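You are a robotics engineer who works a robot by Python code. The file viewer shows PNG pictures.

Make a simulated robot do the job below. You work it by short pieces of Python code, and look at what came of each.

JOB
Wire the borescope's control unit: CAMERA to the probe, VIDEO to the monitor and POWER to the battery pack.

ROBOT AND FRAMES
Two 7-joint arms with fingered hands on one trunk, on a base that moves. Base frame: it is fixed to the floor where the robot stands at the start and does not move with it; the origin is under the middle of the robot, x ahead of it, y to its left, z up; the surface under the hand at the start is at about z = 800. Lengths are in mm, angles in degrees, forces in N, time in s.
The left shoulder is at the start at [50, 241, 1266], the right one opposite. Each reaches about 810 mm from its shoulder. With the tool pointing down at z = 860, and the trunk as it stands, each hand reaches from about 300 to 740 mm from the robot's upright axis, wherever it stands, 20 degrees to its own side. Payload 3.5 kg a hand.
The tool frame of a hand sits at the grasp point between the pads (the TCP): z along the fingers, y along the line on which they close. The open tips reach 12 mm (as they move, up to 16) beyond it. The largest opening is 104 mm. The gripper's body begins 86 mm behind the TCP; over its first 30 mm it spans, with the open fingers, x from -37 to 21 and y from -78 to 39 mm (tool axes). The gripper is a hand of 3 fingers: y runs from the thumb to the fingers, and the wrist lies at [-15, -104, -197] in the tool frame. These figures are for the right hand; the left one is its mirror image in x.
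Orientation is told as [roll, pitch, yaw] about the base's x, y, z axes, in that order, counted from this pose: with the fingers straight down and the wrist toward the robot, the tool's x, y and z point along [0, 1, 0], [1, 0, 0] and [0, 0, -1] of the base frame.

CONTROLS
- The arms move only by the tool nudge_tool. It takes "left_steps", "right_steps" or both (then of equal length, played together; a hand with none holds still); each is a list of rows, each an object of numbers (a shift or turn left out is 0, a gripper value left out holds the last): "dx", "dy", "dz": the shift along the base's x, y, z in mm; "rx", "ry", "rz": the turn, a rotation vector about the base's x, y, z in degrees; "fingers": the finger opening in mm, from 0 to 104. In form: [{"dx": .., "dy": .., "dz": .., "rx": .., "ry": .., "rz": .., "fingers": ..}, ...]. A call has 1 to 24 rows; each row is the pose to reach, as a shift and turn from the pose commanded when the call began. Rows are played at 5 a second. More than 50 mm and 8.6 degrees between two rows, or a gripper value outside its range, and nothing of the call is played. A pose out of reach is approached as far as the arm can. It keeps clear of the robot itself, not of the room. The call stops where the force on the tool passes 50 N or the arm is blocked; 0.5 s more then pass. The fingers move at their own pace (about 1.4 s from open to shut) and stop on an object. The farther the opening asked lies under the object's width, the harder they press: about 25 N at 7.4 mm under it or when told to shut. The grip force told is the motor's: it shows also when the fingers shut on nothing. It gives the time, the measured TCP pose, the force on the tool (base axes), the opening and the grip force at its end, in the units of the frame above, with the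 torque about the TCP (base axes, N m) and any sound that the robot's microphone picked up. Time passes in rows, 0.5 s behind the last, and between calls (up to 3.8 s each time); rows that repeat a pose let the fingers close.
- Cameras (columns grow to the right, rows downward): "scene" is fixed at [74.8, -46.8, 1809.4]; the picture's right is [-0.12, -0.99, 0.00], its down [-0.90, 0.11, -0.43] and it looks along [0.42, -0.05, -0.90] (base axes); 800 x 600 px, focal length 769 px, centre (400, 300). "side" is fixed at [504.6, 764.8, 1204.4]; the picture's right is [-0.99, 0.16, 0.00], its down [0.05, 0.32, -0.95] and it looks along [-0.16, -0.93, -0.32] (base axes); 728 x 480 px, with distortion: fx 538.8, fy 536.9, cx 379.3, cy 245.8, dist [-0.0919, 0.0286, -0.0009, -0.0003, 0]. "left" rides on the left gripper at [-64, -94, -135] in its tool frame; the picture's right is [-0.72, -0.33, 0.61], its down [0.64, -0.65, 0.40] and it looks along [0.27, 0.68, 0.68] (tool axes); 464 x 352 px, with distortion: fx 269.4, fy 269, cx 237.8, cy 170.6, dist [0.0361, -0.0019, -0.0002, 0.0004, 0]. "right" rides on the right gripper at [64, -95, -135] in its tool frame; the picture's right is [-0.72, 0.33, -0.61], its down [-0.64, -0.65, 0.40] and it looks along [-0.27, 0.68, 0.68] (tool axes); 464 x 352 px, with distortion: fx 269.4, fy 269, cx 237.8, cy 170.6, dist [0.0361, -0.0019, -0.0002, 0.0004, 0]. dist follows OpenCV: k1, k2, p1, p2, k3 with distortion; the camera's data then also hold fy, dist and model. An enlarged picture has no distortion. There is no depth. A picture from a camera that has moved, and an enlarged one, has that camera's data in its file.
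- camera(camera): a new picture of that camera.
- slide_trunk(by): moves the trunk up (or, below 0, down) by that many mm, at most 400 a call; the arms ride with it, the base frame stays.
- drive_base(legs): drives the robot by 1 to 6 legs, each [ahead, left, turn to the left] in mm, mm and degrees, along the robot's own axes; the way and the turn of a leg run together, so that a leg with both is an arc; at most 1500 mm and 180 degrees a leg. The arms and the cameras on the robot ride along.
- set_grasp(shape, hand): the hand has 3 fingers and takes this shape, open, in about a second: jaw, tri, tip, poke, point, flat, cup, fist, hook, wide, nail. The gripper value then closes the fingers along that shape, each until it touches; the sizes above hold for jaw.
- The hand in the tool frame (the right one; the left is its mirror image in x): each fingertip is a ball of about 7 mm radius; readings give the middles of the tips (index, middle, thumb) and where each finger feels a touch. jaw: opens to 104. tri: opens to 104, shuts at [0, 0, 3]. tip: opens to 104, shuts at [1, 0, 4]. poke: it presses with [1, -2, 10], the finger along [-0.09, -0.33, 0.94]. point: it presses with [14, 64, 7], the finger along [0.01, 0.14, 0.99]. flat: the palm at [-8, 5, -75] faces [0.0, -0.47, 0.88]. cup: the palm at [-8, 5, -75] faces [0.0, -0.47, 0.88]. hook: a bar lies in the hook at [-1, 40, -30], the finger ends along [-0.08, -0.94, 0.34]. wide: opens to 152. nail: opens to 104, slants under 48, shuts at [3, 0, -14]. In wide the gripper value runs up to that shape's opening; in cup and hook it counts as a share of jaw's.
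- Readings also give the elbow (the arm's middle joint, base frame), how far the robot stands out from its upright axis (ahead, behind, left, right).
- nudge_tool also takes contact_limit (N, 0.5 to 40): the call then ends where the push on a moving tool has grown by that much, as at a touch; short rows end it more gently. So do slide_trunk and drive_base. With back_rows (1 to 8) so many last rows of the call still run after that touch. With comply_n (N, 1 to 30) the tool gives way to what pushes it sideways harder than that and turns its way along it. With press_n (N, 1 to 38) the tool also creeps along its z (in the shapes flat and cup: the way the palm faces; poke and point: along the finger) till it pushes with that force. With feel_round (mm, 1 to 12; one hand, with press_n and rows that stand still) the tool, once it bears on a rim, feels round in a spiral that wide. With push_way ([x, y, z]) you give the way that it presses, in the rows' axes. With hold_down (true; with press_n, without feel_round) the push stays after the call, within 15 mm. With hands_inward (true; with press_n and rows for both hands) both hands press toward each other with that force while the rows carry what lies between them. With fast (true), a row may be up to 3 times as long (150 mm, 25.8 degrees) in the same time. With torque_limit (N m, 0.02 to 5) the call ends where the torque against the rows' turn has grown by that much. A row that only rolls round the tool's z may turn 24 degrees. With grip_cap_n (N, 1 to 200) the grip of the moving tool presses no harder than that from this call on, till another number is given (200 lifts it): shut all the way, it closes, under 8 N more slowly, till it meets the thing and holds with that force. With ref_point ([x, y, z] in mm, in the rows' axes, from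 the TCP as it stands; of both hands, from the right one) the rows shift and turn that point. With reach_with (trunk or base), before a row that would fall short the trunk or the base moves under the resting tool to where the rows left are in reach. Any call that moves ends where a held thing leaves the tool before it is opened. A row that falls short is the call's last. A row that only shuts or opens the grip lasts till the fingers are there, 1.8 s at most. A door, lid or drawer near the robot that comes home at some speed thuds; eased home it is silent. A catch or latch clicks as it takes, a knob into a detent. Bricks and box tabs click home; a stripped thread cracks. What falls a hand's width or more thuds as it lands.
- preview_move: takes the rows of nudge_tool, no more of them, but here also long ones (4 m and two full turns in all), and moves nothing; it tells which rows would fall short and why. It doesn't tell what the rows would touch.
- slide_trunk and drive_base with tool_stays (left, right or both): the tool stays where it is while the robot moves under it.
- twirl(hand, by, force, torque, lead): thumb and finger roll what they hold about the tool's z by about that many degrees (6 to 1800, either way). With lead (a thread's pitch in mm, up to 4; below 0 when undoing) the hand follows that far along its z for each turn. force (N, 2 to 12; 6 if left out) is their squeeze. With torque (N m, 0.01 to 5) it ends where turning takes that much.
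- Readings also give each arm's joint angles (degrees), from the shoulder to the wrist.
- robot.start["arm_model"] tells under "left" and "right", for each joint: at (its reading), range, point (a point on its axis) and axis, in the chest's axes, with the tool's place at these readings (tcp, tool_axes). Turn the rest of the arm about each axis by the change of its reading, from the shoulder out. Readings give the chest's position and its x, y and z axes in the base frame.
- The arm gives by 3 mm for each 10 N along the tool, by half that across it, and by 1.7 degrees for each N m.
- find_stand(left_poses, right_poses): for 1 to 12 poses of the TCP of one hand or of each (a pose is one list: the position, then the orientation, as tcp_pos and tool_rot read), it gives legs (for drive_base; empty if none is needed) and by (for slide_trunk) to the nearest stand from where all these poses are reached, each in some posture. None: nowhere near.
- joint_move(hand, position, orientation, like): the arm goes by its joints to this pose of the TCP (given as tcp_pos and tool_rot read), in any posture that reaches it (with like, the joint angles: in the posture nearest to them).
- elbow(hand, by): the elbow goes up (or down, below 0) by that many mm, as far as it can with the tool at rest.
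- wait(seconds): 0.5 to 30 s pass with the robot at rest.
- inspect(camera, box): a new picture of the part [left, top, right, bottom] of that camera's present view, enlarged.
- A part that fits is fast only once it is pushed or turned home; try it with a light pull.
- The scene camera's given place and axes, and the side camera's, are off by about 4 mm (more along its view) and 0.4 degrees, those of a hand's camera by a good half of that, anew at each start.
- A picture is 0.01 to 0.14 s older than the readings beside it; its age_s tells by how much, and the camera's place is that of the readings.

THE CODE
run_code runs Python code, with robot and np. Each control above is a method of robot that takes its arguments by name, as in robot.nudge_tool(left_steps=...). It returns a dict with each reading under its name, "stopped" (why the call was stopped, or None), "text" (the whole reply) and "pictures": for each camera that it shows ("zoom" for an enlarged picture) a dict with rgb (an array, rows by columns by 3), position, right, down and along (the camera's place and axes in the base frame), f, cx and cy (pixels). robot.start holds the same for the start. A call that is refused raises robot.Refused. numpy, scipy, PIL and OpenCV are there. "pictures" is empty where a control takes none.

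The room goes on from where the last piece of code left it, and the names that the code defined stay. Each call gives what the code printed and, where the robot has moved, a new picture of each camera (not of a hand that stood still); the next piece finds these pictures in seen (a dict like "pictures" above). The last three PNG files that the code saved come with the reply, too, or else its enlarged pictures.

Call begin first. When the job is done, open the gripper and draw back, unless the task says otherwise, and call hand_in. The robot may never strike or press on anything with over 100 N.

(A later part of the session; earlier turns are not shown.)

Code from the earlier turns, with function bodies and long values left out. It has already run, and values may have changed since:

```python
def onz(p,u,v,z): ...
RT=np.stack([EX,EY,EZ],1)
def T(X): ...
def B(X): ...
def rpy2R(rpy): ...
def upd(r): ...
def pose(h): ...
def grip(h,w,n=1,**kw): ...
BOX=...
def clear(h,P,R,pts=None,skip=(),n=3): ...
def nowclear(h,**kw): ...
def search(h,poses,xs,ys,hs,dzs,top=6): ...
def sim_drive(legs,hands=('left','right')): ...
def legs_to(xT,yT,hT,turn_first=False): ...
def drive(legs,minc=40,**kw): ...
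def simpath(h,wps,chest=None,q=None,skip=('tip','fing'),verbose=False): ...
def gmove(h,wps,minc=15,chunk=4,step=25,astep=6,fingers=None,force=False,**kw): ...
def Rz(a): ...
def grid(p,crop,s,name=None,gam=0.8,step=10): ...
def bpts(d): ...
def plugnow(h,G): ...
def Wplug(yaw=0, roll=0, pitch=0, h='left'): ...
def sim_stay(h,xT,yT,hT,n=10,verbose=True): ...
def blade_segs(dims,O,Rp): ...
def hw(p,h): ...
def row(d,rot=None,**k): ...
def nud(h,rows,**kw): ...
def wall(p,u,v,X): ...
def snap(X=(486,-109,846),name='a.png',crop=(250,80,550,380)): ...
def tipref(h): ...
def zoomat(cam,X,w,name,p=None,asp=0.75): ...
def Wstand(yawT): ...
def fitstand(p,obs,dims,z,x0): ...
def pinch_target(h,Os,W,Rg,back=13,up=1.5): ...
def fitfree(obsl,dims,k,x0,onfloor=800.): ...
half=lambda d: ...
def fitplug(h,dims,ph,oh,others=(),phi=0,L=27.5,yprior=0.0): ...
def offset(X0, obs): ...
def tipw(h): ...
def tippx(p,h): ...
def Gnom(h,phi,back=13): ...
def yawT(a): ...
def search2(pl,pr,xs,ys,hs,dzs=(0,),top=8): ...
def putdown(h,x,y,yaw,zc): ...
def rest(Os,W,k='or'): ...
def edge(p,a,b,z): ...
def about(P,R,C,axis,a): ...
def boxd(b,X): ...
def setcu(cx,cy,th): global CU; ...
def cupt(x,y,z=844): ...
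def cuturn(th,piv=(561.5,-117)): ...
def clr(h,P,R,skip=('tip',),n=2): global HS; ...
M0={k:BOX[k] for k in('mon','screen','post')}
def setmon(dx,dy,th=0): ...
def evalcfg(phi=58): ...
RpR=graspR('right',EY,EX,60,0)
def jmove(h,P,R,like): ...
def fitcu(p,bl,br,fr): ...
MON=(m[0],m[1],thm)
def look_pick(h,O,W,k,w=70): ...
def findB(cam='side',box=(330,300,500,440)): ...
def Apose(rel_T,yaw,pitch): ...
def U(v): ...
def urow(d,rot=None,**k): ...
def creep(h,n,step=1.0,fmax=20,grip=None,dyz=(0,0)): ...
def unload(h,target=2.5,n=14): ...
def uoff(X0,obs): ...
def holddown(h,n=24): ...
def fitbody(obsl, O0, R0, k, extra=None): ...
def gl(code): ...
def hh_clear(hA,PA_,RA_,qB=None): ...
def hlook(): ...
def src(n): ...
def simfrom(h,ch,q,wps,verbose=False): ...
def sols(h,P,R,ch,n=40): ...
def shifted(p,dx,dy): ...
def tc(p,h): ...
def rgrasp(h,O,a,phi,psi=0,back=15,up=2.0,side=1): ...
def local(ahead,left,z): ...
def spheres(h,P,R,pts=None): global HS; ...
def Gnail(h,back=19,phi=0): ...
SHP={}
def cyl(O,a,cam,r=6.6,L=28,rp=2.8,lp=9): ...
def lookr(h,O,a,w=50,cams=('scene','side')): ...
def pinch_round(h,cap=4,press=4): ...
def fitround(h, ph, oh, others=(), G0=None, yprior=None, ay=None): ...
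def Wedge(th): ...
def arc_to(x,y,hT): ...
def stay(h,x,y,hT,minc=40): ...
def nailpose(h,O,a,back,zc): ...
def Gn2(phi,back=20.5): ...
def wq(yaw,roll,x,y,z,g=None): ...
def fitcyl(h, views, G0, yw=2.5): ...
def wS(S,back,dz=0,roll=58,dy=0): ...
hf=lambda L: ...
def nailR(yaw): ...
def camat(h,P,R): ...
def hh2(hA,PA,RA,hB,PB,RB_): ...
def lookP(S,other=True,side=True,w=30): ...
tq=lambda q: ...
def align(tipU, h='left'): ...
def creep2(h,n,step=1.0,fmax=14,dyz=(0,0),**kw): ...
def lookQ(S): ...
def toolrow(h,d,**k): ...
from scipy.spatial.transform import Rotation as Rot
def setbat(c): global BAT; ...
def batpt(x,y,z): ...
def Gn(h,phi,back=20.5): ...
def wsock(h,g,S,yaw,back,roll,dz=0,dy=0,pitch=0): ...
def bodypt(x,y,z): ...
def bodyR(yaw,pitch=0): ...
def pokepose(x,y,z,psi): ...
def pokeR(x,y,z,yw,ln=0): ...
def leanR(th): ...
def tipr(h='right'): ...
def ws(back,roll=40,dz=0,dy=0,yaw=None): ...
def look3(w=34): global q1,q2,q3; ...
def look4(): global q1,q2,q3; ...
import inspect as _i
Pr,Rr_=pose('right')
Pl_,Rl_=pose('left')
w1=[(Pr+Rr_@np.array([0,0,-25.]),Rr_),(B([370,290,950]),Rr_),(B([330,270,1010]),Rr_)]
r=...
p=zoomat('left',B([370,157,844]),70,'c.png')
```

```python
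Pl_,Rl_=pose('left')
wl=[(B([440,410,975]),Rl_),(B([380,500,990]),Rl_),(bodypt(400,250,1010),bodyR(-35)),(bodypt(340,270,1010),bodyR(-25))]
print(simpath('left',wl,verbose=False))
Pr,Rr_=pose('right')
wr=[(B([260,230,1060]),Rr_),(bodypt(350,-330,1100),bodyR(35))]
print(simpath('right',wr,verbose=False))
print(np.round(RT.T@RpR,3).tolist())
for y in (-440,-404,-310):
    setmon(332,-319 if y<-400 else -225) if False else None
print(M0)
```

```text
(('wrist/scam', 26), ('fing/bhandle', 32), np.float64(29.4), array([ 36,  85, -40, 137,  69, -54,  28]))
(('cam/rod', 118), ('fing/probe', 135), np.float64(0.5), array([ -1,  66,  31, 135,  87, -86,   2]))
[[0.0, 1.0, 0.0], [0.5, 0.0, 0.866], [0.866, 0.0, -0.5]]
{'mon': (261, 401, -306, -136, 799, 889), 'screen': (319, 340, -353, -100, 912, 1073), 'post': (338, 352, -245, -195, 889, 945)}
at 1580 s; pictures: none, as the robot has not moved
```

```python
r=gmove('left',[(B([455,395,975]),Rl_),(B([400,470,1000]),Rl_)])
if r is not None:
    r=gmove('right',[(B([260,230,1060]),Rr_),(bodypt(380,-330,1100),bodyR(35))])
L=legs_to(-330,487,-5.6); print(L,sim_drive(L))
```

```text
sim (('elbow/scam', 48), ('fing/bhandle', 27), np.float64(0.0), array([ 57,  27, -55,  98,  50, -57,  10]))
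t=1583 stopped=None
 left T=[397.2 467.8 998.3] rpy=[  0.  -14.  -68.5] F(T)=[ 0.  -0.5 -0.5] M=[np.float64(-0.01), np.float64(-0.01), np.float64(0.01)] w=0.1 g=20.1 q=[ 57  27 -56  99  49 -57  11]
 clear [('elbow/scam', 48), ('upper/scam', 58), ('fore/scam', 64)] elbow [ 169.6  820.7 1097.1]
sim (('cam/rod', 118), ('fing/probe', 135), np.float64(0.4), array([  7,  71,  19, 130,  87, -81,   1]))
t=1593 stopped=None
 right T=[ 198.1  122.2 1099.2] rpy=[ 0.2  0.2 12.7] F(T)=[-0.1 -0.2 -0.1] M=[np.float64(-0.01), np.float64(-0.01), np.float64(0.05)] w=26.3 g=0.0 q=[ 30 103 -23 129 102 -47  -1]
 clear [('fing/rod', 207), ('hand/rod', 230), ('tip/rod', 238)] elbow [-143.3  -49.2 1318.9]
[[-180.2900733043471, -17.97301741487705, 0.0]] {'left': ('elbow/scam', 59), 'right': ('fing/rod', 222), 'torso': ('table', 246)}
at 1593 s; pictures: scene, right, left, side
```

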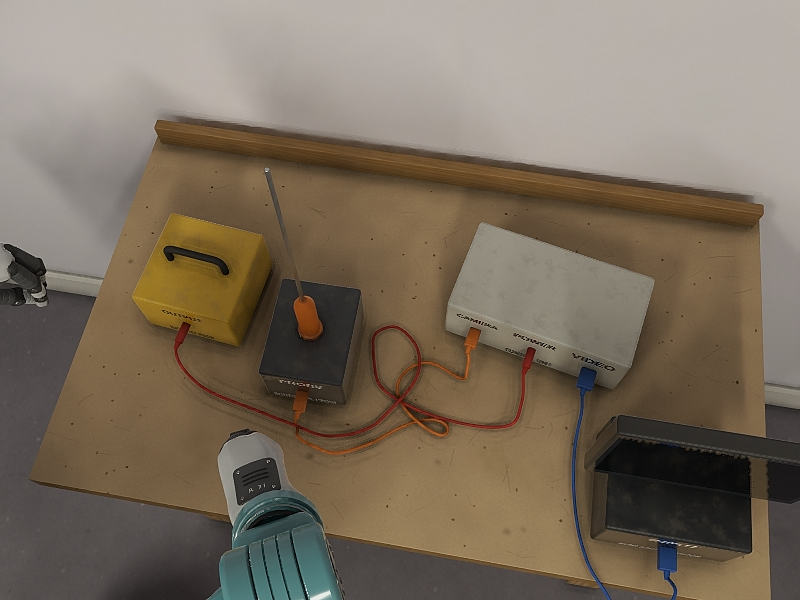

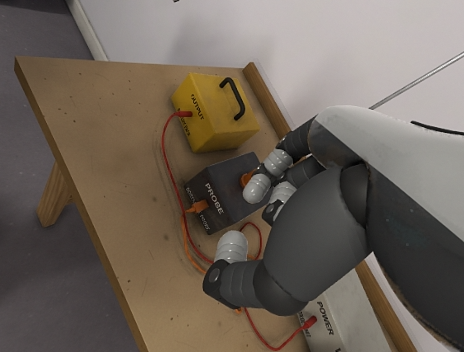

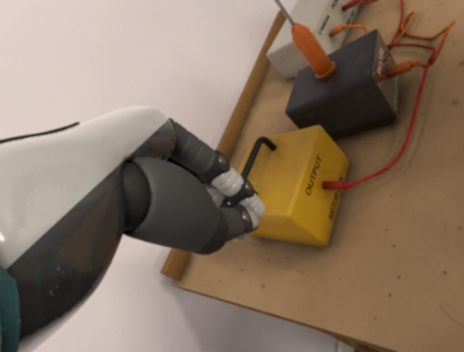

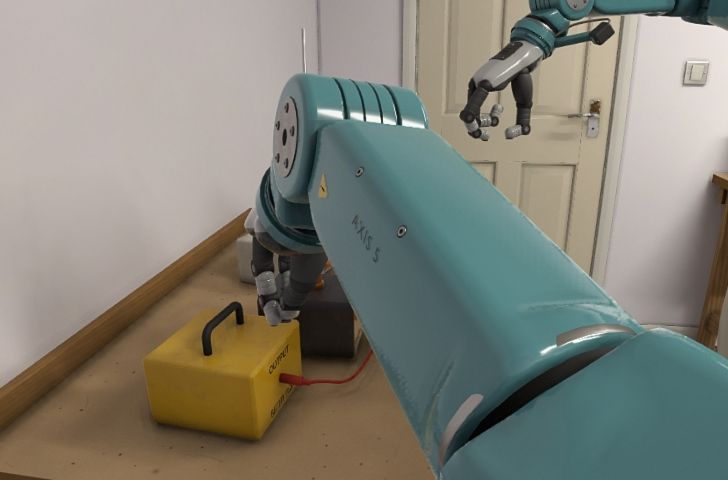

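```python
setmon(MON[0]-331,MON[1]+221,MON[2])
print(BOX['mon'],BOX['screen'])
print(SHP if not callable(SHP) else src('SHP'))
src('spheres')
for z in (835,843):
  for y in (-440,-415):
    print(z,y,clear('right',B([332,y,z]),RpR,None,n=6))
```

```text
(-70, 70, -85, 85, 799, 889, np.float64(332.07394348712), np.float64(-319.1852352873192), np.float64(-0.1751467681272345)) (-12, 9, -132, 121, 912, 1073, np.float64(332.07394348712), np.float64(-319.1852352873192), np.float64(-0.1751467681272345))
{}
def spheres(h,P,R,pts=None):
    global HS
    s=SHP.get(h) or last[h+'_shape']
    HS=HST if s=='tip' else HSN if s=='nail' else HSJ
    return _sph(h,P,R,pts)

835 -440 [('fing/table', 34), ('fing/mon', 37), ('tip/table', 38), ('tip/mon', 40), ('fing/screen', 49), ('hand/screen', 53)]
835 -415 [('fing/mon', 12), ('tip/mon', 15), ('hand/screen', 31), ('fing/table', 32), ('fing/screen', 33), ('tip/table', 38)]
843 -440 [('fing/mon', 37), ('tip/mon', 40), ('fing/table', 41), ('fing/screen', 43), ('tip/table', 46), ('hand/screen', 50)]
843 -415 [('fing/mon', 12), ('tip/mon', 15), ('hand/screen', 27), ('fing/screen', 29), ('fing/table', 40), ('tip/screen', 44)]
at 1593 s; pictures: none, as the robot has not moved
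```

```python
r=upd(robot.set_grasp(shape='jaw',hand='right')); r=grip('right',60,2,grip_cap_n=20); print(r['right_fingertips'],r['right_width'])
print(clear('right',B([332,-416,838]),RpR,None,n=6))
import time; t0=time.time()
saveB=dict(BOX)
for k in ('mon','screen','post'): pass
poses=[(B([332,-470,845]),RpR),(B([332,-416,838]),RpR)]
res=search('right',poses,(-200,-120),(-500,-380,-260,-140),(-20,0,20),(0,-80),top=10); print(time.time()-t0)
```

```text
[[6.9, 36.3, 3.7], [-11.4, 36.3, 3.7], [-0.1, -36.4, 3.0]] 58.7
[('tip/mon', -1), ('fing/mon', 5), ('tip/table', 21), ('fing/table', 22), ('hand/screen', 30), ('fing/screen', 32)]
122 (-200, -380, 0, 0) (166, 'blloop') [(array([ 32,  30, -49,  71, 110, -21,  -5]), ('fore/screen', 170), 137), (array([  60,   29, -103,   69,   75,   14,   64]), ('fore/screen', 122), 158)]
122 (-200, -260, -20, -80) (113, 'blloop') [(array([ 52,  20, -50,  59, 107, -44,  -4]), ('fore/screen', 170), 127), (array([ 54,  19, -63,  63, 112, -33,  -1]), ('fore/screen', 122), 125)]
122 (-200, -260, 0, 0) (166, 'blloop') [(array([ 23,  24,  -9,  62,  95, -51, -15]), ('fore/screen', 170), 116), (array([ 29,  33, -40,  66, 118, -31, -17]), ('fore/screen', 122), 147)]
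122 (-200, -260, 20, 0) (153, 'blloop') [(array([ -8,  34,  14,  79, 107, -45, -15]), ('fore/screen', 170), 146), (array([ -6,  28,  10,  83,  97, -41,  -9]), ('fore/screen', 122), 124)]
122 (-200, -140, 0, -80) (136, 'blloop') [(array([ 24,  38,  -1,  67, 102, -64, -10]), ('fore/screen', 170), 184), (array([ 22,  27,   7,  76,  87, -66,  -3]), ('fore/screen', 122), 137)]
122 (-200, -140, 20, -80) (115, 'blloop') [(array([ 37,  89, -87,  78,  38,  48, 105]), ('fore/screen', 170), 276), (array([-12,  35,  33,  87, 103, -59,  -6]), ('fore/screen', 122), 160)]
120 (-200, -260, 0, -80) (136, 'blloop') [(array([ 19,  26,  -2,  86,  83, -57,   6]), ('fore/screen', 170), 128), (array([ 36,  48, -50,  89, 109, -20,  10]), ('fore/screen', 122), 209)]
119 (-200, -500, 20, 0) (199, 'blloop') [(array([ 20,  41, -49,  89,  -9,  -9, 123]), ('fore/screen', 170), 162), (array([ 20,  29, -43,  84,  10, -12,  95]), ('fore/screen', 122), 125)]
119 (-200, -380, 20, 0) (162, 'blloop') [(array([ -3,  24,   5,  89,  83, -36,   3]), ('fore/screen', 170), 103), (array([  0,  24,  -6,  89,  76, -28,  11]), ('fore/screen', 122), 101)]
117 (-120, -140, 0, 0) (102, 'blloop') [(array([ 10,  35,   3,  64, 106, -63, -24]), ('fore/screen', 170), 160), (array([  7,  28,   5,  72,  97, -60, -18]), ('fore/screen', 122), 129)]
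3.569284200668335
at 1595 s; pictures: scene, right, side
```

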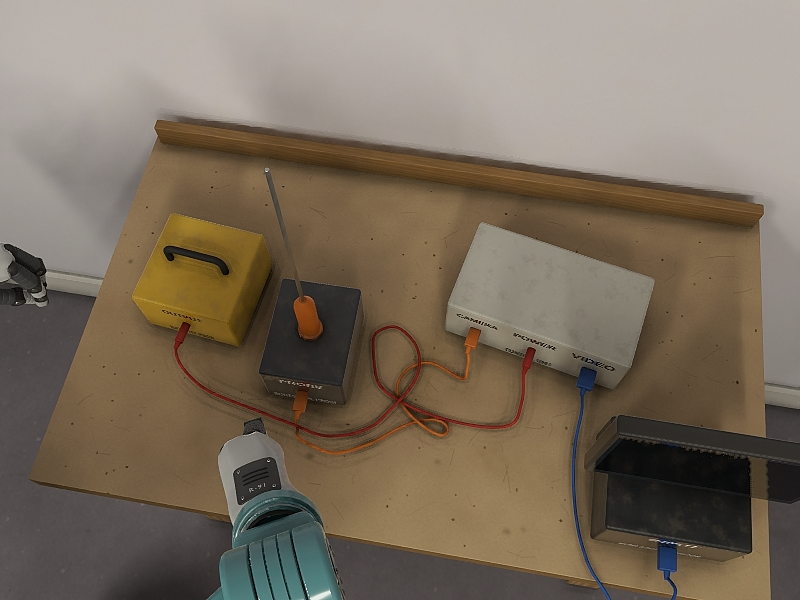

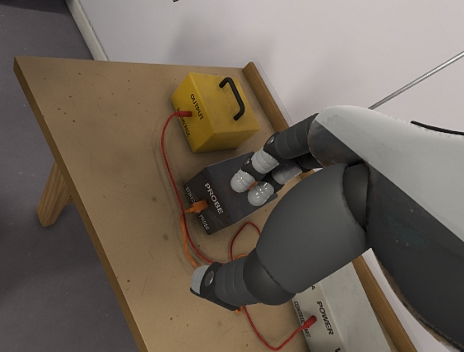

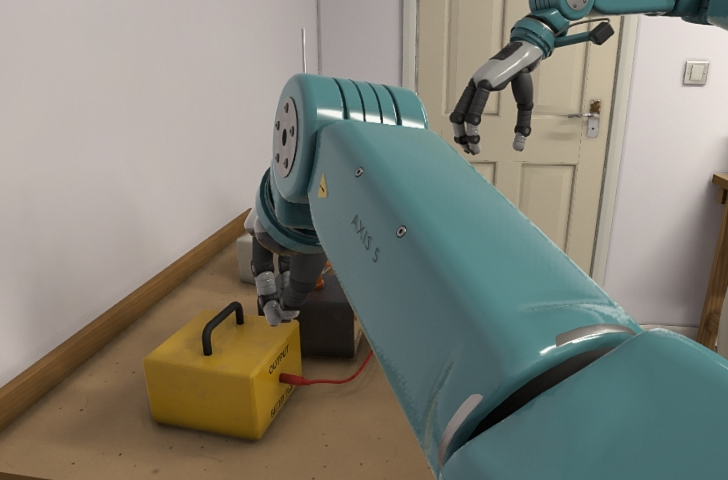

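```python
r=drive(legs_to(-300,487,-5.6))
if r is not None:
    L=legs_to(-300,300,-5.6); r=drive(L)
if r is not None:
    wl=[(bodypt(420,250,1060),bodyR(-35)),(bodypt(400,330,1080),bodyR(-22))]
    print(simpath('left',wl))
    r=gmove('left',wl)
```

```text
legs [[-150.4  -15.     0. ]] {'left': ('elbow/scam', 57), 'right': ('fing/rod', 216), 'torso': ('table', 244)}
base [-294.7  488.7    0. ] -5.399999999999999 None
legs [[  12.5 -188.3    0. ]] {'left': ('fing/probe', 171), 'right': ('fing/screen', 273), 'torso': ('table', 366)}
base [-304.4  298.3    0. ] -5.5 None
(('wrist/scam', 234), ('fing/probe', 187), np.float64(0.0), array([ 47,  89, -36, 131,  80, -59,  22]))
sim (('wrist/scam', 234), ('fing/probe', 187), np.float64(0.0), array([ 47,  89, -36, 131,  80, -59,  22]))
t=1604 stopped=None
 left T=[ 124.5  586.2 1081. ] rpy=[  0.1  -0.2 -44.5] F(T)=[0.5 0.2 0.2] M=[np.float64(0.02), np.float64(-0.01), np.float64(0.02)] w=0.1 g=20.1 q=[ 45  90 -35 132  80 -59  22]
 clear [('wrist/scam', 236), ('flange/scam', 238), ('hand/scam', 238)] elbow [-172.2  832.  1262. ]
at 1604 s; pictures: scene, right, left, side
```

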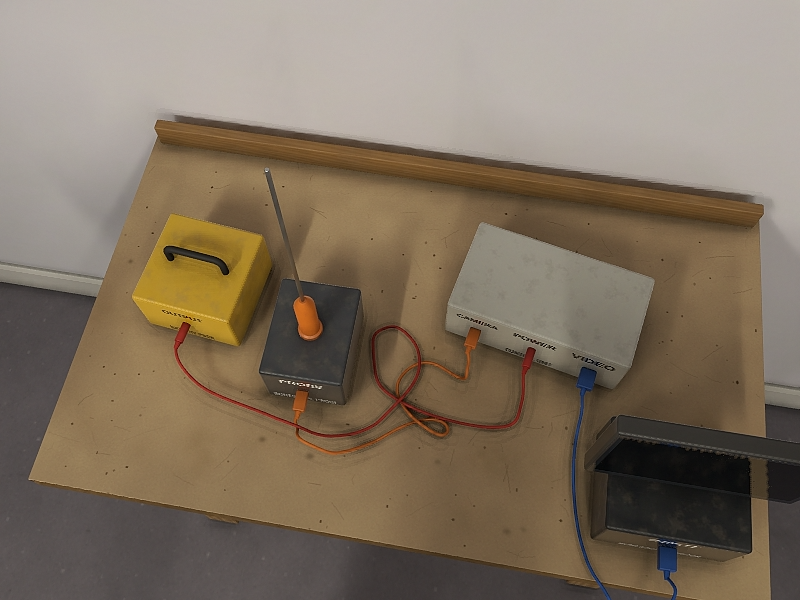

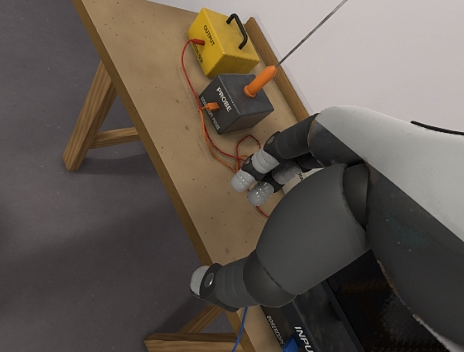

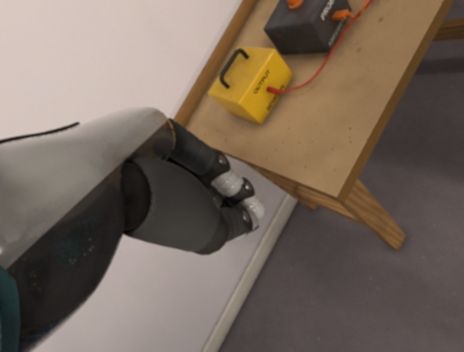

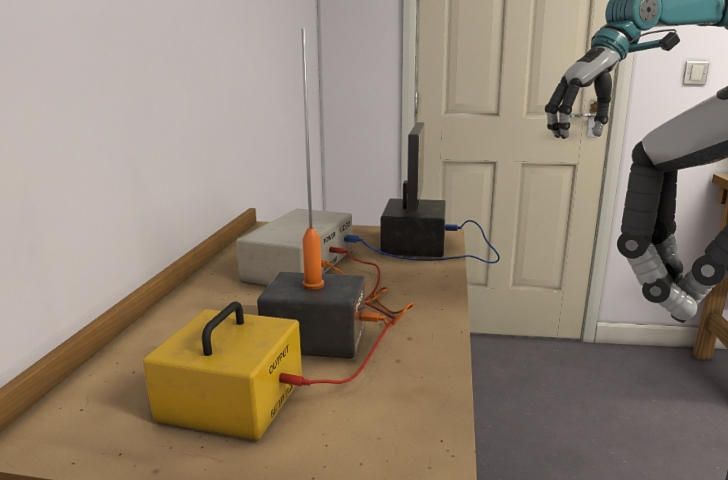

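```python
from PIL import Image
s0=robot.start['pictures']['scene']; s1=seen['scene']
a=np.array(s0['rgb']).astype(np.uint8); b=np.array(s1['rgb']).astype(np.uint8)
Image.fromarray(a).resize((1200,900),Image.LANCZOS).save('a.png')
Image.fromarray(((a.astype(int)+b)//2).astype(np.uint8)).resize((1200,900),Image.LANCZOS).save('b.png')
a=np.array(robot.start['pictures']['side']['rgb']).astype(np.uint8); b=np.array(seen['side']['rgb']).astype(np.uint8)
Image.fromarray(((a.astype(int)+b)//2).astype(np.uint8)).resize((1092,720),Image.LANCZOS).save('c.png')
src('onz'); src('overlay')
```

```text
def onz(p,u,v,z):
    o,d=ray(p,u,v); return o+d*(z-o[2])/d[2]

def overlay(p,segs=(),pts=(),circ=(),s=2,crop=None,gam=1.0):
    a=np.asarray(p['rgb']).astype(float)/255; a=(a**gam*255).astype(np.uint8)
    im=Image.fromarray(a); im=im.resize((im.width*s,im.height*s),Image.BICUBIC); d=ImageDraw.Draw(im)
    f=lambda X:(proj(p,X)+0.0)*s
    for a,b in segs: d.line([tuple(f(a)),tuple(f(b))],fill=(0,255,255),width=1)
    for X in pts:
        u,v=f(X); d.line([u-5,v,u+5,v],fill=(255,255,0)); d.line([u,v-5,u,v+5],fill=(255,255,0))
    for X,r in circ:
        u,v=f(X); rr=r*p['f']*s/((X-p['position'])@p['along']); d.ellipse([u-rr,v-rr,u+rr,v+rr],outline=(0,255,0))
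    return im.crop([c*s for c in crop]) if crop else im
at 1604 s; pictures: a.png, b.png, c.png
```

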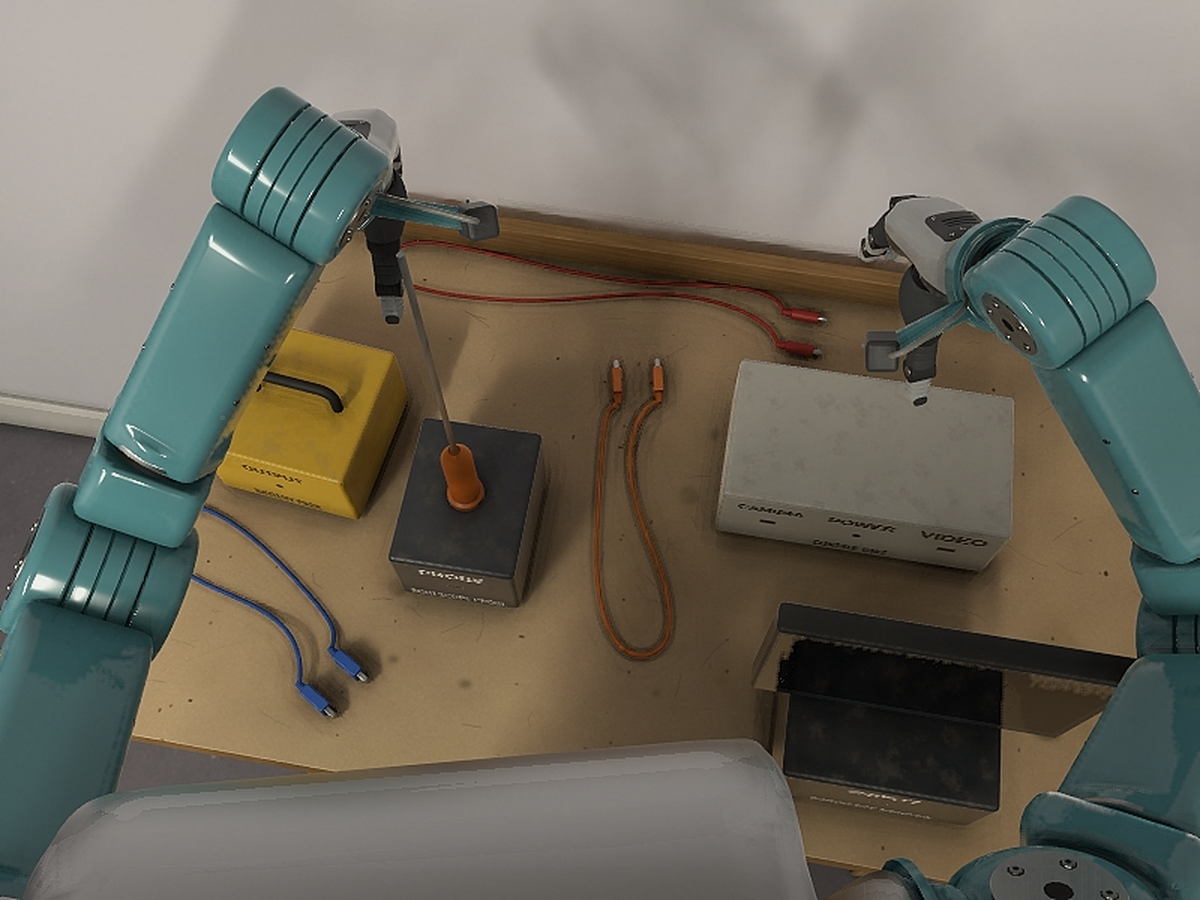

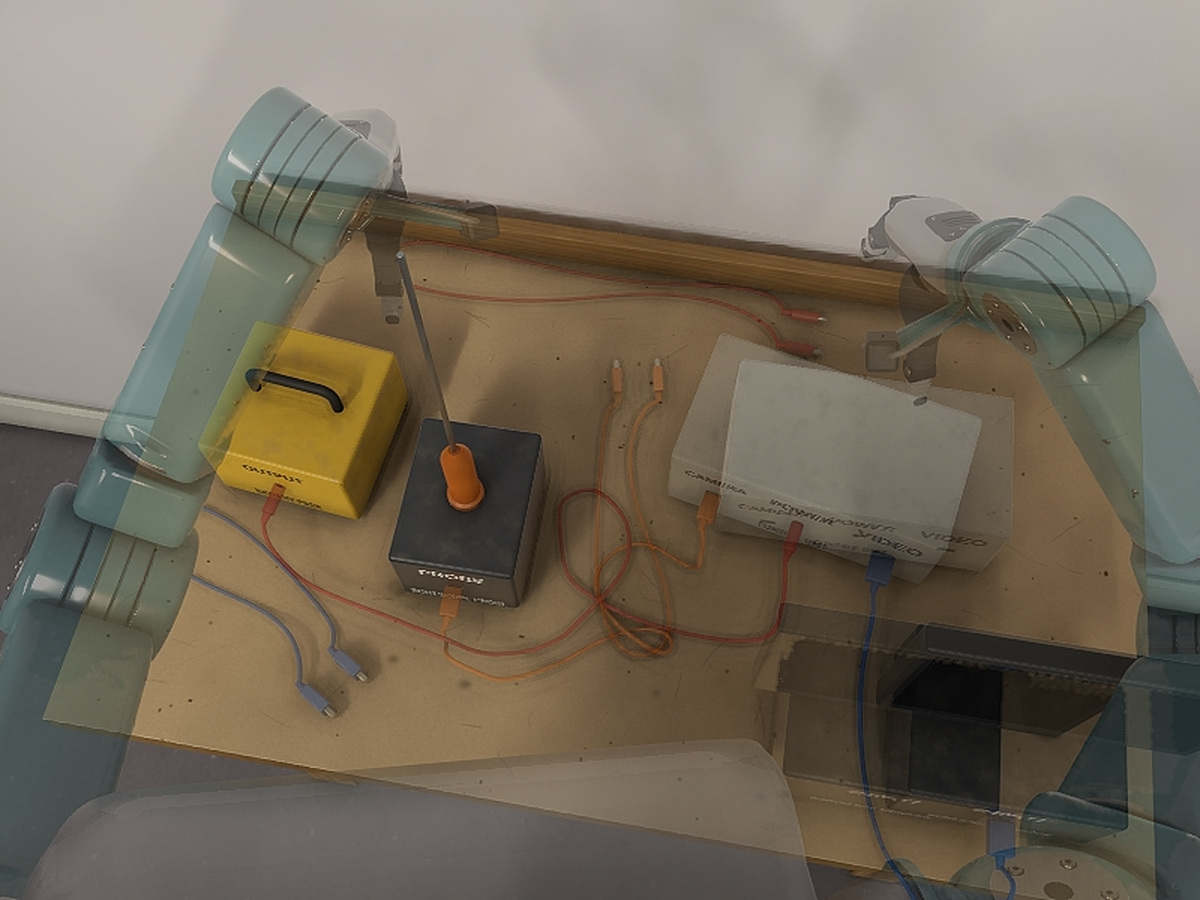

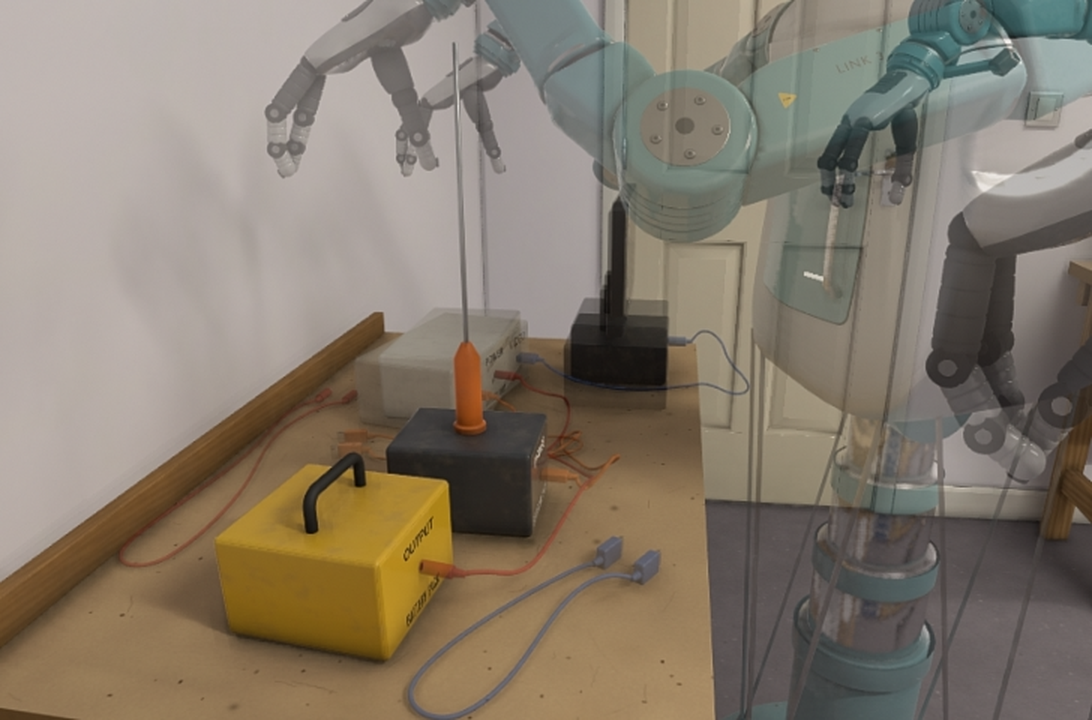

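```python
def cupose(p,px,s=1.5):
    C=np.array([T(onz(p,u/s,v/s,889)) for u,v in px]); c=C.mean(0); d=(C[0]+C[3])/2-(C[1]+C[2])/2
    return c[:2],np.degrees(np.arctan2(-d[0],d[1])),np.linalg.norm(d)
print(cupose(s0,[(741,361),(1013,399),(1012,538),(720,498)]))
print(cupose(s1,[(722,334),(982,418),(953,553),(671,457)]))
def Rdown(yawT_,roll=0,pitch=0):
    return RT@Rz(yawT_)@Rot.from_euler('xy',[roll,pitch],degrees=True).as_matrix()@rpy2R([0,0,0])
for yw in (-12,0,15):
  for pt in (0,-15):
    Rr=Rdown(yw,0,pt)
    print(yw,pt,clear('right',B([548,15,848]),Rr,None,n=6))
```

```text
(array([ 554.8, -187.2]), np.float64(0.6212066103090421), np.float64(247.76917031852744))
(array([ 557.6, -151.3]), np.float64(-11.351743286602947), np.float64(248.467682375072))
-12 0 [('fing/cu', 10), ('tip/cu', 16), ('cam/phandle', 24), ('cam/rod', 28), ('tip/table', 38), ('hand/cu', 40)]
-12 -15 [('fing/cu', 10), ('cam/phandle', 15), ('tip/cu', 16), ('cam/rod', 28), ('hand/cu', 37), ('tip/table', 38)]
0 0 [('fing/cu', 17), ('tip/cu', 18), ('tip/table', 38), ('hand/cu', 40), ('cam/phandle', 42), ('fing/table', 47)]
0 -15 [('fing/cu', 16), ('tip/cu', 18), ('hand/cu', 34), ('tip/table', 38), ('cam/phandle', 44), ('cam/probe', 46)]
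15 0 [('fing/cu', 10), ('tip/cu', 22), ('tip/table', 38), ('hand/cu', 40), ('fing/table', 47), ('fing/orcam', 56)]
15 -15 [('fing/cu', 8), ('tip/cu', 22), ('hand/cu', 32), ('tip/table', 38), ('fing/orcam', 51), ('fing/table', 53)]
at 1604 s; pictures: none, as the robot has not moved
```

```python
Rd=Rdown(0)
poses=[(B([548,18,960]),Rd),(B([548,18,848]),Rd),(B([533,-35,848]),Rd)]
print('right'); res=search('right',poses,(-120,-60),(50,150,250),(-20,0,15),(0,),top=5)
print('left'); res=search('left',poses,(-150,-100,-60),(-300,-200,-100),(-15,0,15),(0,),top=6)
print(clear('left',B([548,18,848]),Rd,None,n=6))
```

```text
right
95 (-60, 250, 0, 0) (172, 'table') [(array([ 45,  20, -24,  85,  20, -80,  21]), ('fore/rod', 101), 128), (array([ 39,  18, -27,  71,  17, -61,  21]), ('fore/rod', 101), 105), (array([ 32,  15,  -9,  75,  14, -64,   5]), ('fore/screen', 95), 87)]
94 (-120, 250, 15, 0) (208, 'table') [(array([ 39,  35, -14,  85,  25, -78,  23]), ('elbow/screen', 101), 176), (array([ 34,  31, -17,  71,  22, -59,  22]), ('fore/rod', 101), 154), (array([ 27,  26,   3,  74,  19, -62,   6]), ('fore/screen', 94), 135)]
81 (-60, 250, 15, 0) (164, 'table') [(array([ 79,  67, -90, 102,  46, -57,  65]), ('elbow/screen', 99), 256), (array([ 20,  29,  -7,  90,  17, -66,  23]), ('fore/rod', 101), 139), (array([ 14,  26,   7,  92,  19, -67,  10]), ('fore/screen', 87), 130)]
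80 (-120, 250, 0, 0) (218, 'table') [(array([ 56,  15, -26,  62,  20, -71,  15]), ('fore/rod', 101), 125), (array([ 53,  11, -27,  44,  19, -51,  13]), ('fore/rod', 101), 105), (array([ 47,  12, -12,  51,  16, -54,   1]), ('fore/screen', 101), 106)]
77 (-120, 150, 15, 0) (208, 'table') [(array([ 42,  14,  -8,  83,   5, -84,  19]), ('elbow/screen', 97), 104), (array([ 38,  18, -18,  69,   8, -64,  28]), ('fore/screen', 92), 106), (array([ 30,  14,  -1,  76,   6, -66,  13]), ('fore/screen', 77), 86)]
left
71 (-150, -300, -15, 0) (113, 'blloop') [(array([ 43,  41, -12,  70,  34, -69,  10]), ('fore/rod', 71), 200), (array([ 40,  36, -16,  54,  34, -51,   7]), ('fore/rod', 71), 180), (array([ 36,  33, -16,  64,  26, -56,  17]), ('fore/rod', 125), 166)]
71 (-150, -200, -15, 0) (125, 'blloop') [(array([ 44,  24,  -5,  75,  16, -77,  13]), ('fore/rod', 71), 146), (array([ 40,  24, -13,  60,  17, -57,  16]), ('fore/rod', 71), 138), (array([ 39,  20, -16,  65,  12, -61,  23]), ('fore/rod', 122), 119)]
71 (-100, -300, -15, 0) (75, 'blloop') [(array([ 30,  38,   2,  87,  30, -78,  11]), ('fore/rod', 71), 189), (array([ 26,  41, -12,  73,  33, -55,  16]), ('fore/rod', 71), 190), (array([ 23,  31,  -5,  81,  21, -63,  17]), ('fore/rod', 125), 149)]
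71 (-100, -300, 0, 0) (83, 'blloop') [(array([ 52,  25, -21,  67,  29, -71,   9]), ('fore/rod', 71), 153), (array([ 48,  21, -24,  50,  28, -52,   5]), ('fore/rod', 71), 134), (array([ 46,  21, -32,  61,  25, -55,  18]), ('fore/rod', 125), 129)]
71 (-100, -200, 0, 0) (83, 'blloop') [(array([ 50,   9, -16,  71,  11, -76,  12]), ('fore/rod', 71), 99), (array([ 48,  12, -28,  55,  16, -56,  18]), ('fore/rod', 71), 101), (array([ 61,  21, -72,  60,  33, -51,  49]), ('fore/rod', 109), 139)]
71 (-60, -300, 0, 0) (57, 'blloop') [(array([ 44,  29, -20,  82,  29, -76,  13]), ('fore/rod', 71), 159), (array([ 39,  26, -23,  68,  27, -57,  11]), ('fore/rod', 71), 139), (array([ 36,  23, -25,  76,  20, -62,  19]), ('fore/rod', 125), 119)]
[('fing/cu', 20), ('tip/cu', 26), ('tip/table', 38), ('hand/cu', 41), ('fing/table', 47), ('wrist/rod', 61)]
at 1604 s; pictures: none, as the robot has not moved
```

```python
r=grip('right',30,1)
r=drive(legs_to(-95,240,5))
if r is not None:
    w=[(B([420,-20,1080]),Rdown(10)),(B([548,15,1000]),Rd),(B([548,18,930]),Rd)]
    print(simpath('right',w,verbose=True))
```

```text
legs [[214.  -37.6   0. ]
 [  0.    0.   10.5]] {'left': ('fore/scam', 151), 'right': ('fing/screen', 81), 'torso': ('table', 185)}
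base [-88.8 241.5   0. ] 5.000000000000002 None
[ 331.7  -50.6 1097.3] [ 23  95 -12 129  92 -55  10] 0 ('hand/screen', 147) ('fing/screen', 135) [  30.6 -289.5 1284.7]
[ 349.3  -44.5 1093.9] [ 29  79 -11 127  80 -71  16] 0 ('hand/screen', 148) ('fing/screen', 141) [  60.8 -280.9 1210.7]
[ 367.   -38.4 1090.4] [ 36  72 -16 126  73 -78  22] 0 ('hand/screen', 151) ('fing/screen', 148) [  84.1 -268.2 1184.8]
[ 384.7  -32.3 1086.9] [ 41  67 -20 124  67 -82  27] 0 ('fore/screen', 151) ('fing/rod', 155) [ 104.6 -255.  1168.9]
[ 402.3  -26.1 1083.5] [ 45  62 -24 122  61 -86  31] 0 ('fore/screen', 137) ('fing/rod', 148) [ 123.7 -241.1 1157.4]
[ 420.  -20. 1080.] [ 49  58 -27 119  55 -89  35] 0 ('fore/screen', 123) ('fing/rod', 143) [ 141.5 -226.5 1148.9]
[ 438.3  -15.  1068.6] [ 50  55 -29 115  52 -88  35] 0 ('fore/screen', 110) ('fing/rod', 139) [ 152.5 -214.8 1141.1]
[ 456.6  -10.  1057.1] [ 51  51 -32 111  49 -87  35] 0 ('fore/screen', 99) ('fing/rod', 137) [ 162.9 -202.7 1134.4]
[ 474.9   -5.  1045.7] [ 52  48 -34 107  46 -86  34] 0 ('fore/screen', 90) ('fing/rod', 138) [ 173.  -190.2 1128.8]
[ 493.1    0.  1034.3] [ 53  45 -35 102  43 -85  34] 0 ('elbow/screen', 80) ('tip/cu', 136) [ 182.7 -177.2 1124.3]
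[ 511.4    5.  1022.9] [ 54  42 -37  97  40 -83  34] 0 ('cam/rod', 73) ('tip/cu', 124) [ 192.3 -163.7 1120.8]
[ 529.7   10.  1011.4] [ 56  39 -38  92  38 -81  34] 0 ('cam/rod', 60) ('tip/cu', 114) [ 201.8 -149.4 1118.4]
[ 548.   15. 1000.] [ 57  36 -39  86  36 -79  33] 0 ('cam/rod', 50) ('tip/cu', 104) [ 211.3 -134.3 1117.3]
[548.   16.  976.7] [ 55  36 -40  85  34 -76  34] 0 ('cam/rod', 49) ('tip/cu', 82) [ 206.5 -132.8 1108.4]
[548.   17.  953.3] [ 53  35 -41  83  33 -73  34] 0 ('cam/rod', 48) ('tip/cu', 60) [ 202.2 -130.4 1099.9]
[548.  18. 930.] [ 51  34 -41  81  31 -70  34] 0 ('cam/rod', 47) ('tip/cu', 40) [ 198.3 -127.2 1091.8]
(('cam/rod', 47), ('tip/cu', 40), np.float64(0.1), array([ 51,  34, -41,  81,  31, -70,  34]))
at 1608 s; pictures: scene, right, left, side
```

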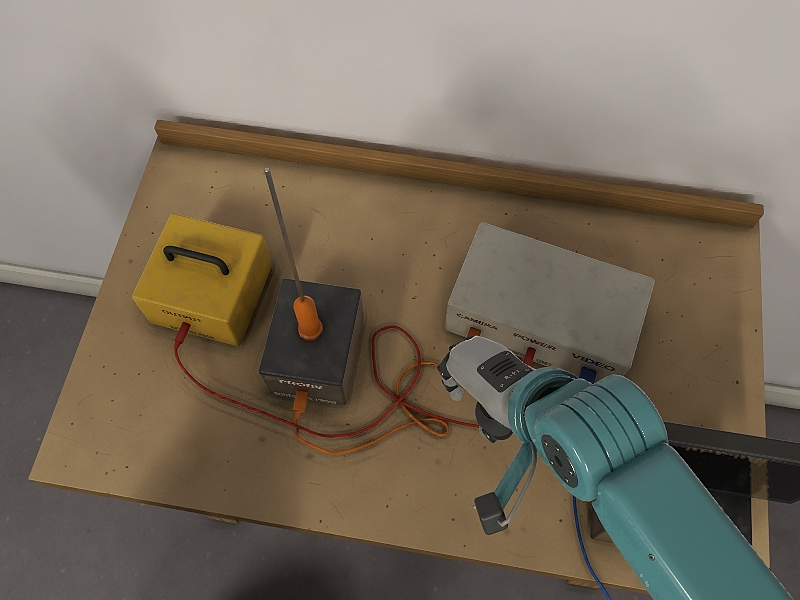

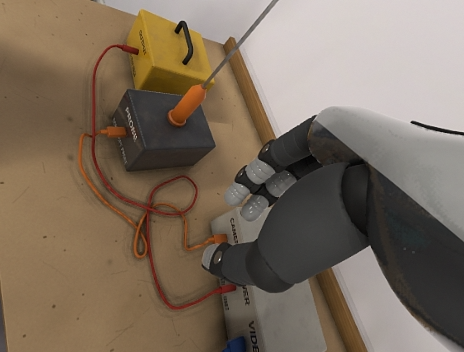

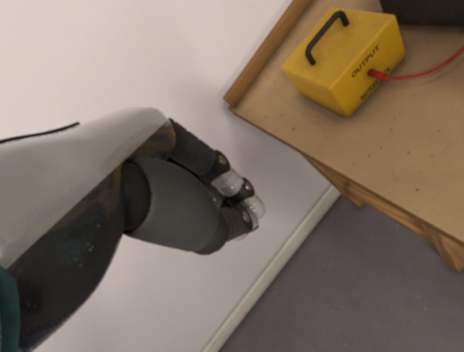

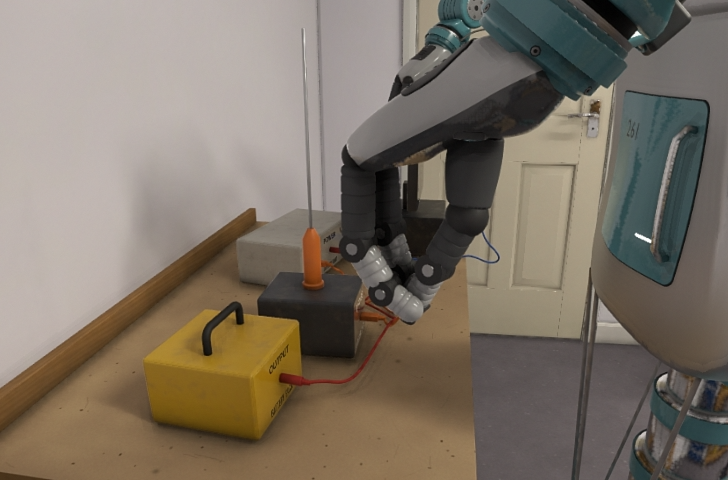

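```python
Rd=Rdown(3)
w=[(B([420,-20,1080]),Rdown(10)),(B([548,10,1000]),Rd),(B([548,17,930]),Rd)]
print(simpath('right',w+[(B([548,17,850]),Rd),(B([533,-35,850]),Rd)]))
r=gmove('right',w)
```

```text
(('hand/cu', 32), ('tip/cu', -33), np.float64(0.5), array([ 43,  39, -41,  74,  35, -54,  26]))
sim (('cam/rod', 54), ('tip/cu', 40), np.float64(0.1), array([ 51,  35, -41,  81,  34, -68,  30]))
t=1613 stopped=None
 right T=[549.4  15.4 929.1] rpy=[ -0.1  -0.1 -13.4] F(T)=[ 0.9 -0.9 -0.8] M=[np.float64(0.0), np.float64(0.02), np.float64(0.0)] w=28.1 g=0.1 q=[ 50  35 -40  81  33 -69  30]
 clear [('tip/cu', 38), ('fing/cu', 45), ('cam/rod', 54)] elbow [ 196.8 -131.5 1088.7]
at 1613 s; pictures: scene, right, side
```

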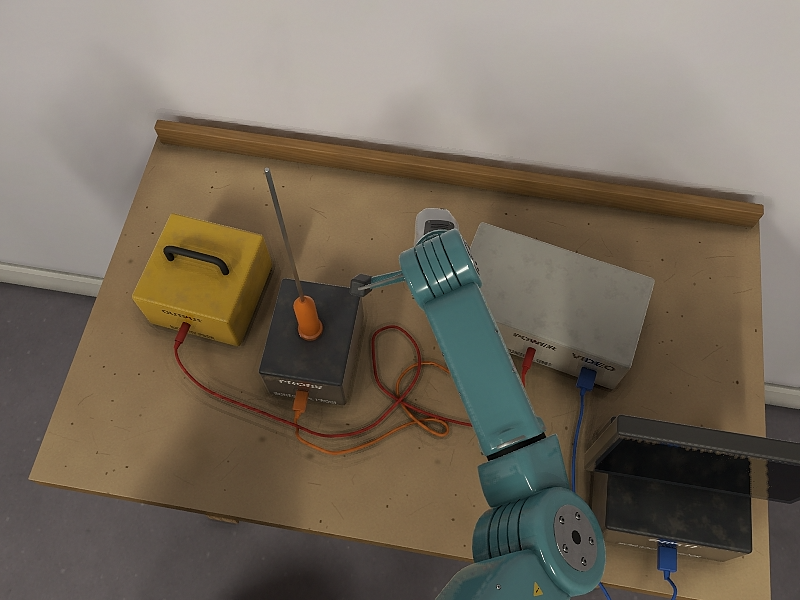

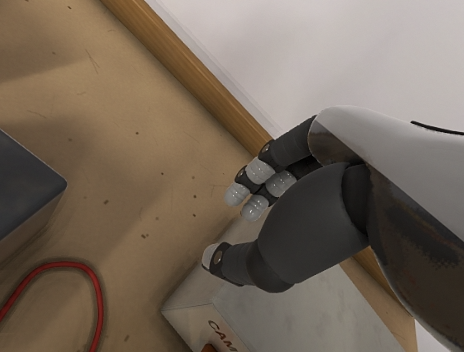

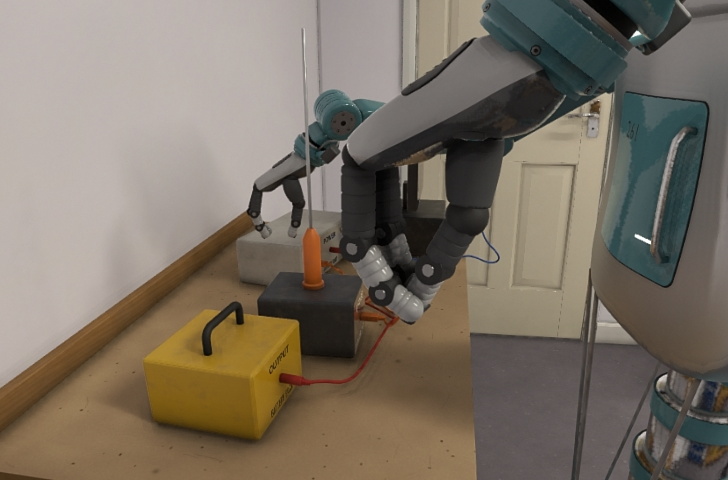

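```python
r=gmove('right',[(B([556,14,905]),Rd),(B([556,14,862]),Rd)],contact_limit=4)
if r is not None:
    r=nud('right',[row([0,-y,0]) for y in (4,8,12,16,20,24)],contact_limit=3)
```

```text
sim (('cam/phandle', 51), ('tip/cu', 19), np.float64(0.3), array([ 48,  31, -42,  70,  31, -58,  28]))
t=1616 stopped=None
 right T=[553.   15.7 861.3] rpy=[  0.2   0.  -13.8] F(T)=[-0.2  0.  -0.2] M=[np.float64(-0.04), np.float64(0.05), np.float64(0.0)] w=28.1 g=0.0 q=[ 47  31 -41  71  30 -58  28]
 clear [('tip/cu', 21), ('fing/cu', 21), ('cam/phandle', 50)] elbow [ 194.3 -112.5 1071.6]
t=1618 stopped=stopped in row 6 (right hand): the force on the tool changed by as much as was asked; the commanded pose now lies on the row's line, as far along as the tool got
 right T=[555.   -4.6 863.8] rpy=[  0.1  -0.1 -13.9] F(T)=[ 0.5  1.6 -1.1] M=[np.float64(-0.04), np.float64(0.05), np.float64(-0.06)] w=30.2 g=0.0 q=[ 47  33 -40  70  32 -57  26]
   right_touch [None, None, [-8.9, -35.4, -24.5]]
at 1618 s; pictures: scene, right, side
```

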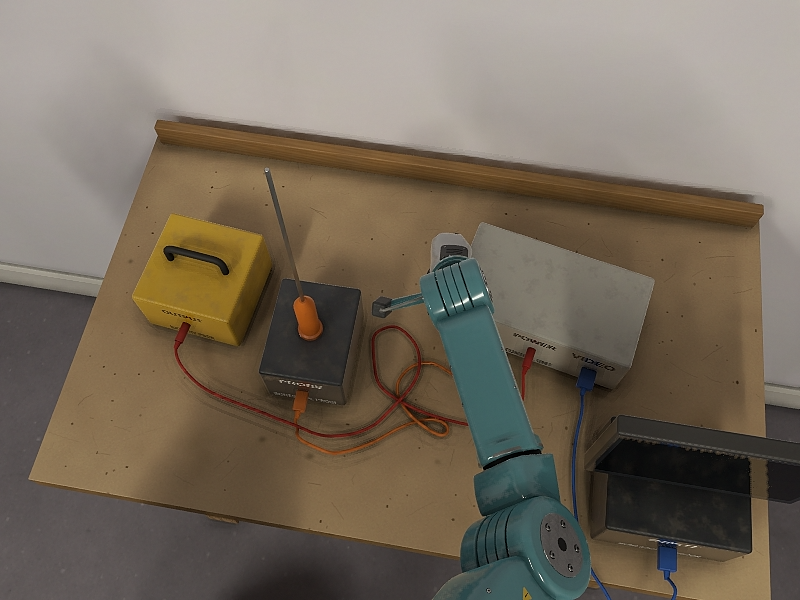

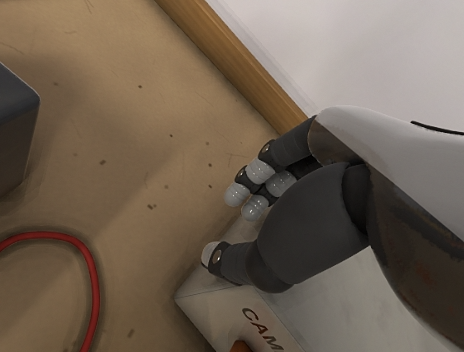

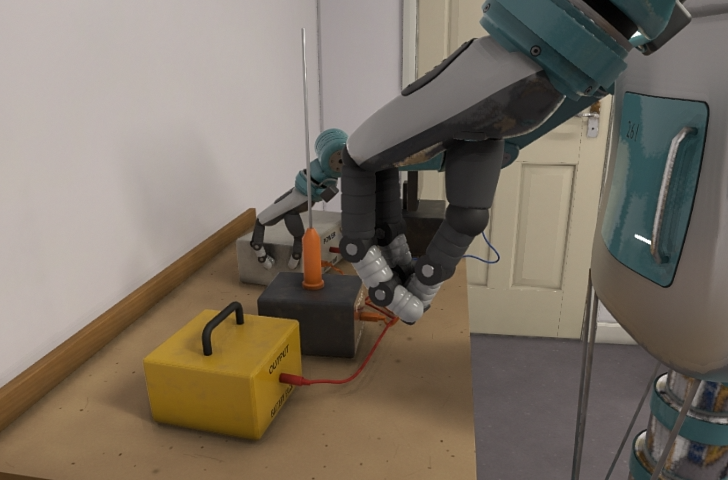

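```python
def pushit(h,d,n,fmax=26):
    d=np.array(d,float)
    for i in range(n):
        r=upd(robot.nudge_tool(**{h+'_steps':[row(d*0.5),row(d),row(d),row(d)]},contact_limit=20)); F=T(r.get(h+'_mean force',r[h+'_wrist_force']))
        print(i,T(r[h+'_tcp_pos']),'F',F,r[h+'_fingertips'],r.get(h+'_touch'),r.get('heard'),r['stopped'])
        if r['stopped'] or np.linalg.norm(F)>fmax or r.get('heard'): break
    return r
r=pushit('right',[-1.7,-5,0],4)
```

```text
0 [555.3  -4.3 862.5] F [ 2.8  6.9 -0.3] [[6.5, 22.4, 3.5], [-11.3, 22.3, 4.2], [0.7, -20.6, 3.2]] [None, None, [-6.7, -35.0, -24.7]] None None
1 [553.1  -7.1 863. ] F [ 3.8 12.2 -1.8] [[6.5, 22.4, 3.5], [-11.3, 22.3, 4.2], [1.1, -22.8, 2.4]] [None, None, [-7.5, -35.0, -23.4]] None None
2 [548.9 -11.7 862.9] F [ 0.4 14.8 -1.5] [[6.5, 22.4, 3.5], [-11.3, 22.3, 4.2], [0.5, -24.9, 3.2]] [None, None, [-7.4, -36.6, -22.0]] None None
3 [545.3 -14.5 862.9] F [-1.4 16.1  0.1] [[6.5, 22.4, 3.5], [-11.3, 22.3, 4.2], [-0.7, -24.9, 2.5]] [None, None, [-7.1, -33.6, -22.0]] None None
at 1623 s; pictures: scene, right, side
```

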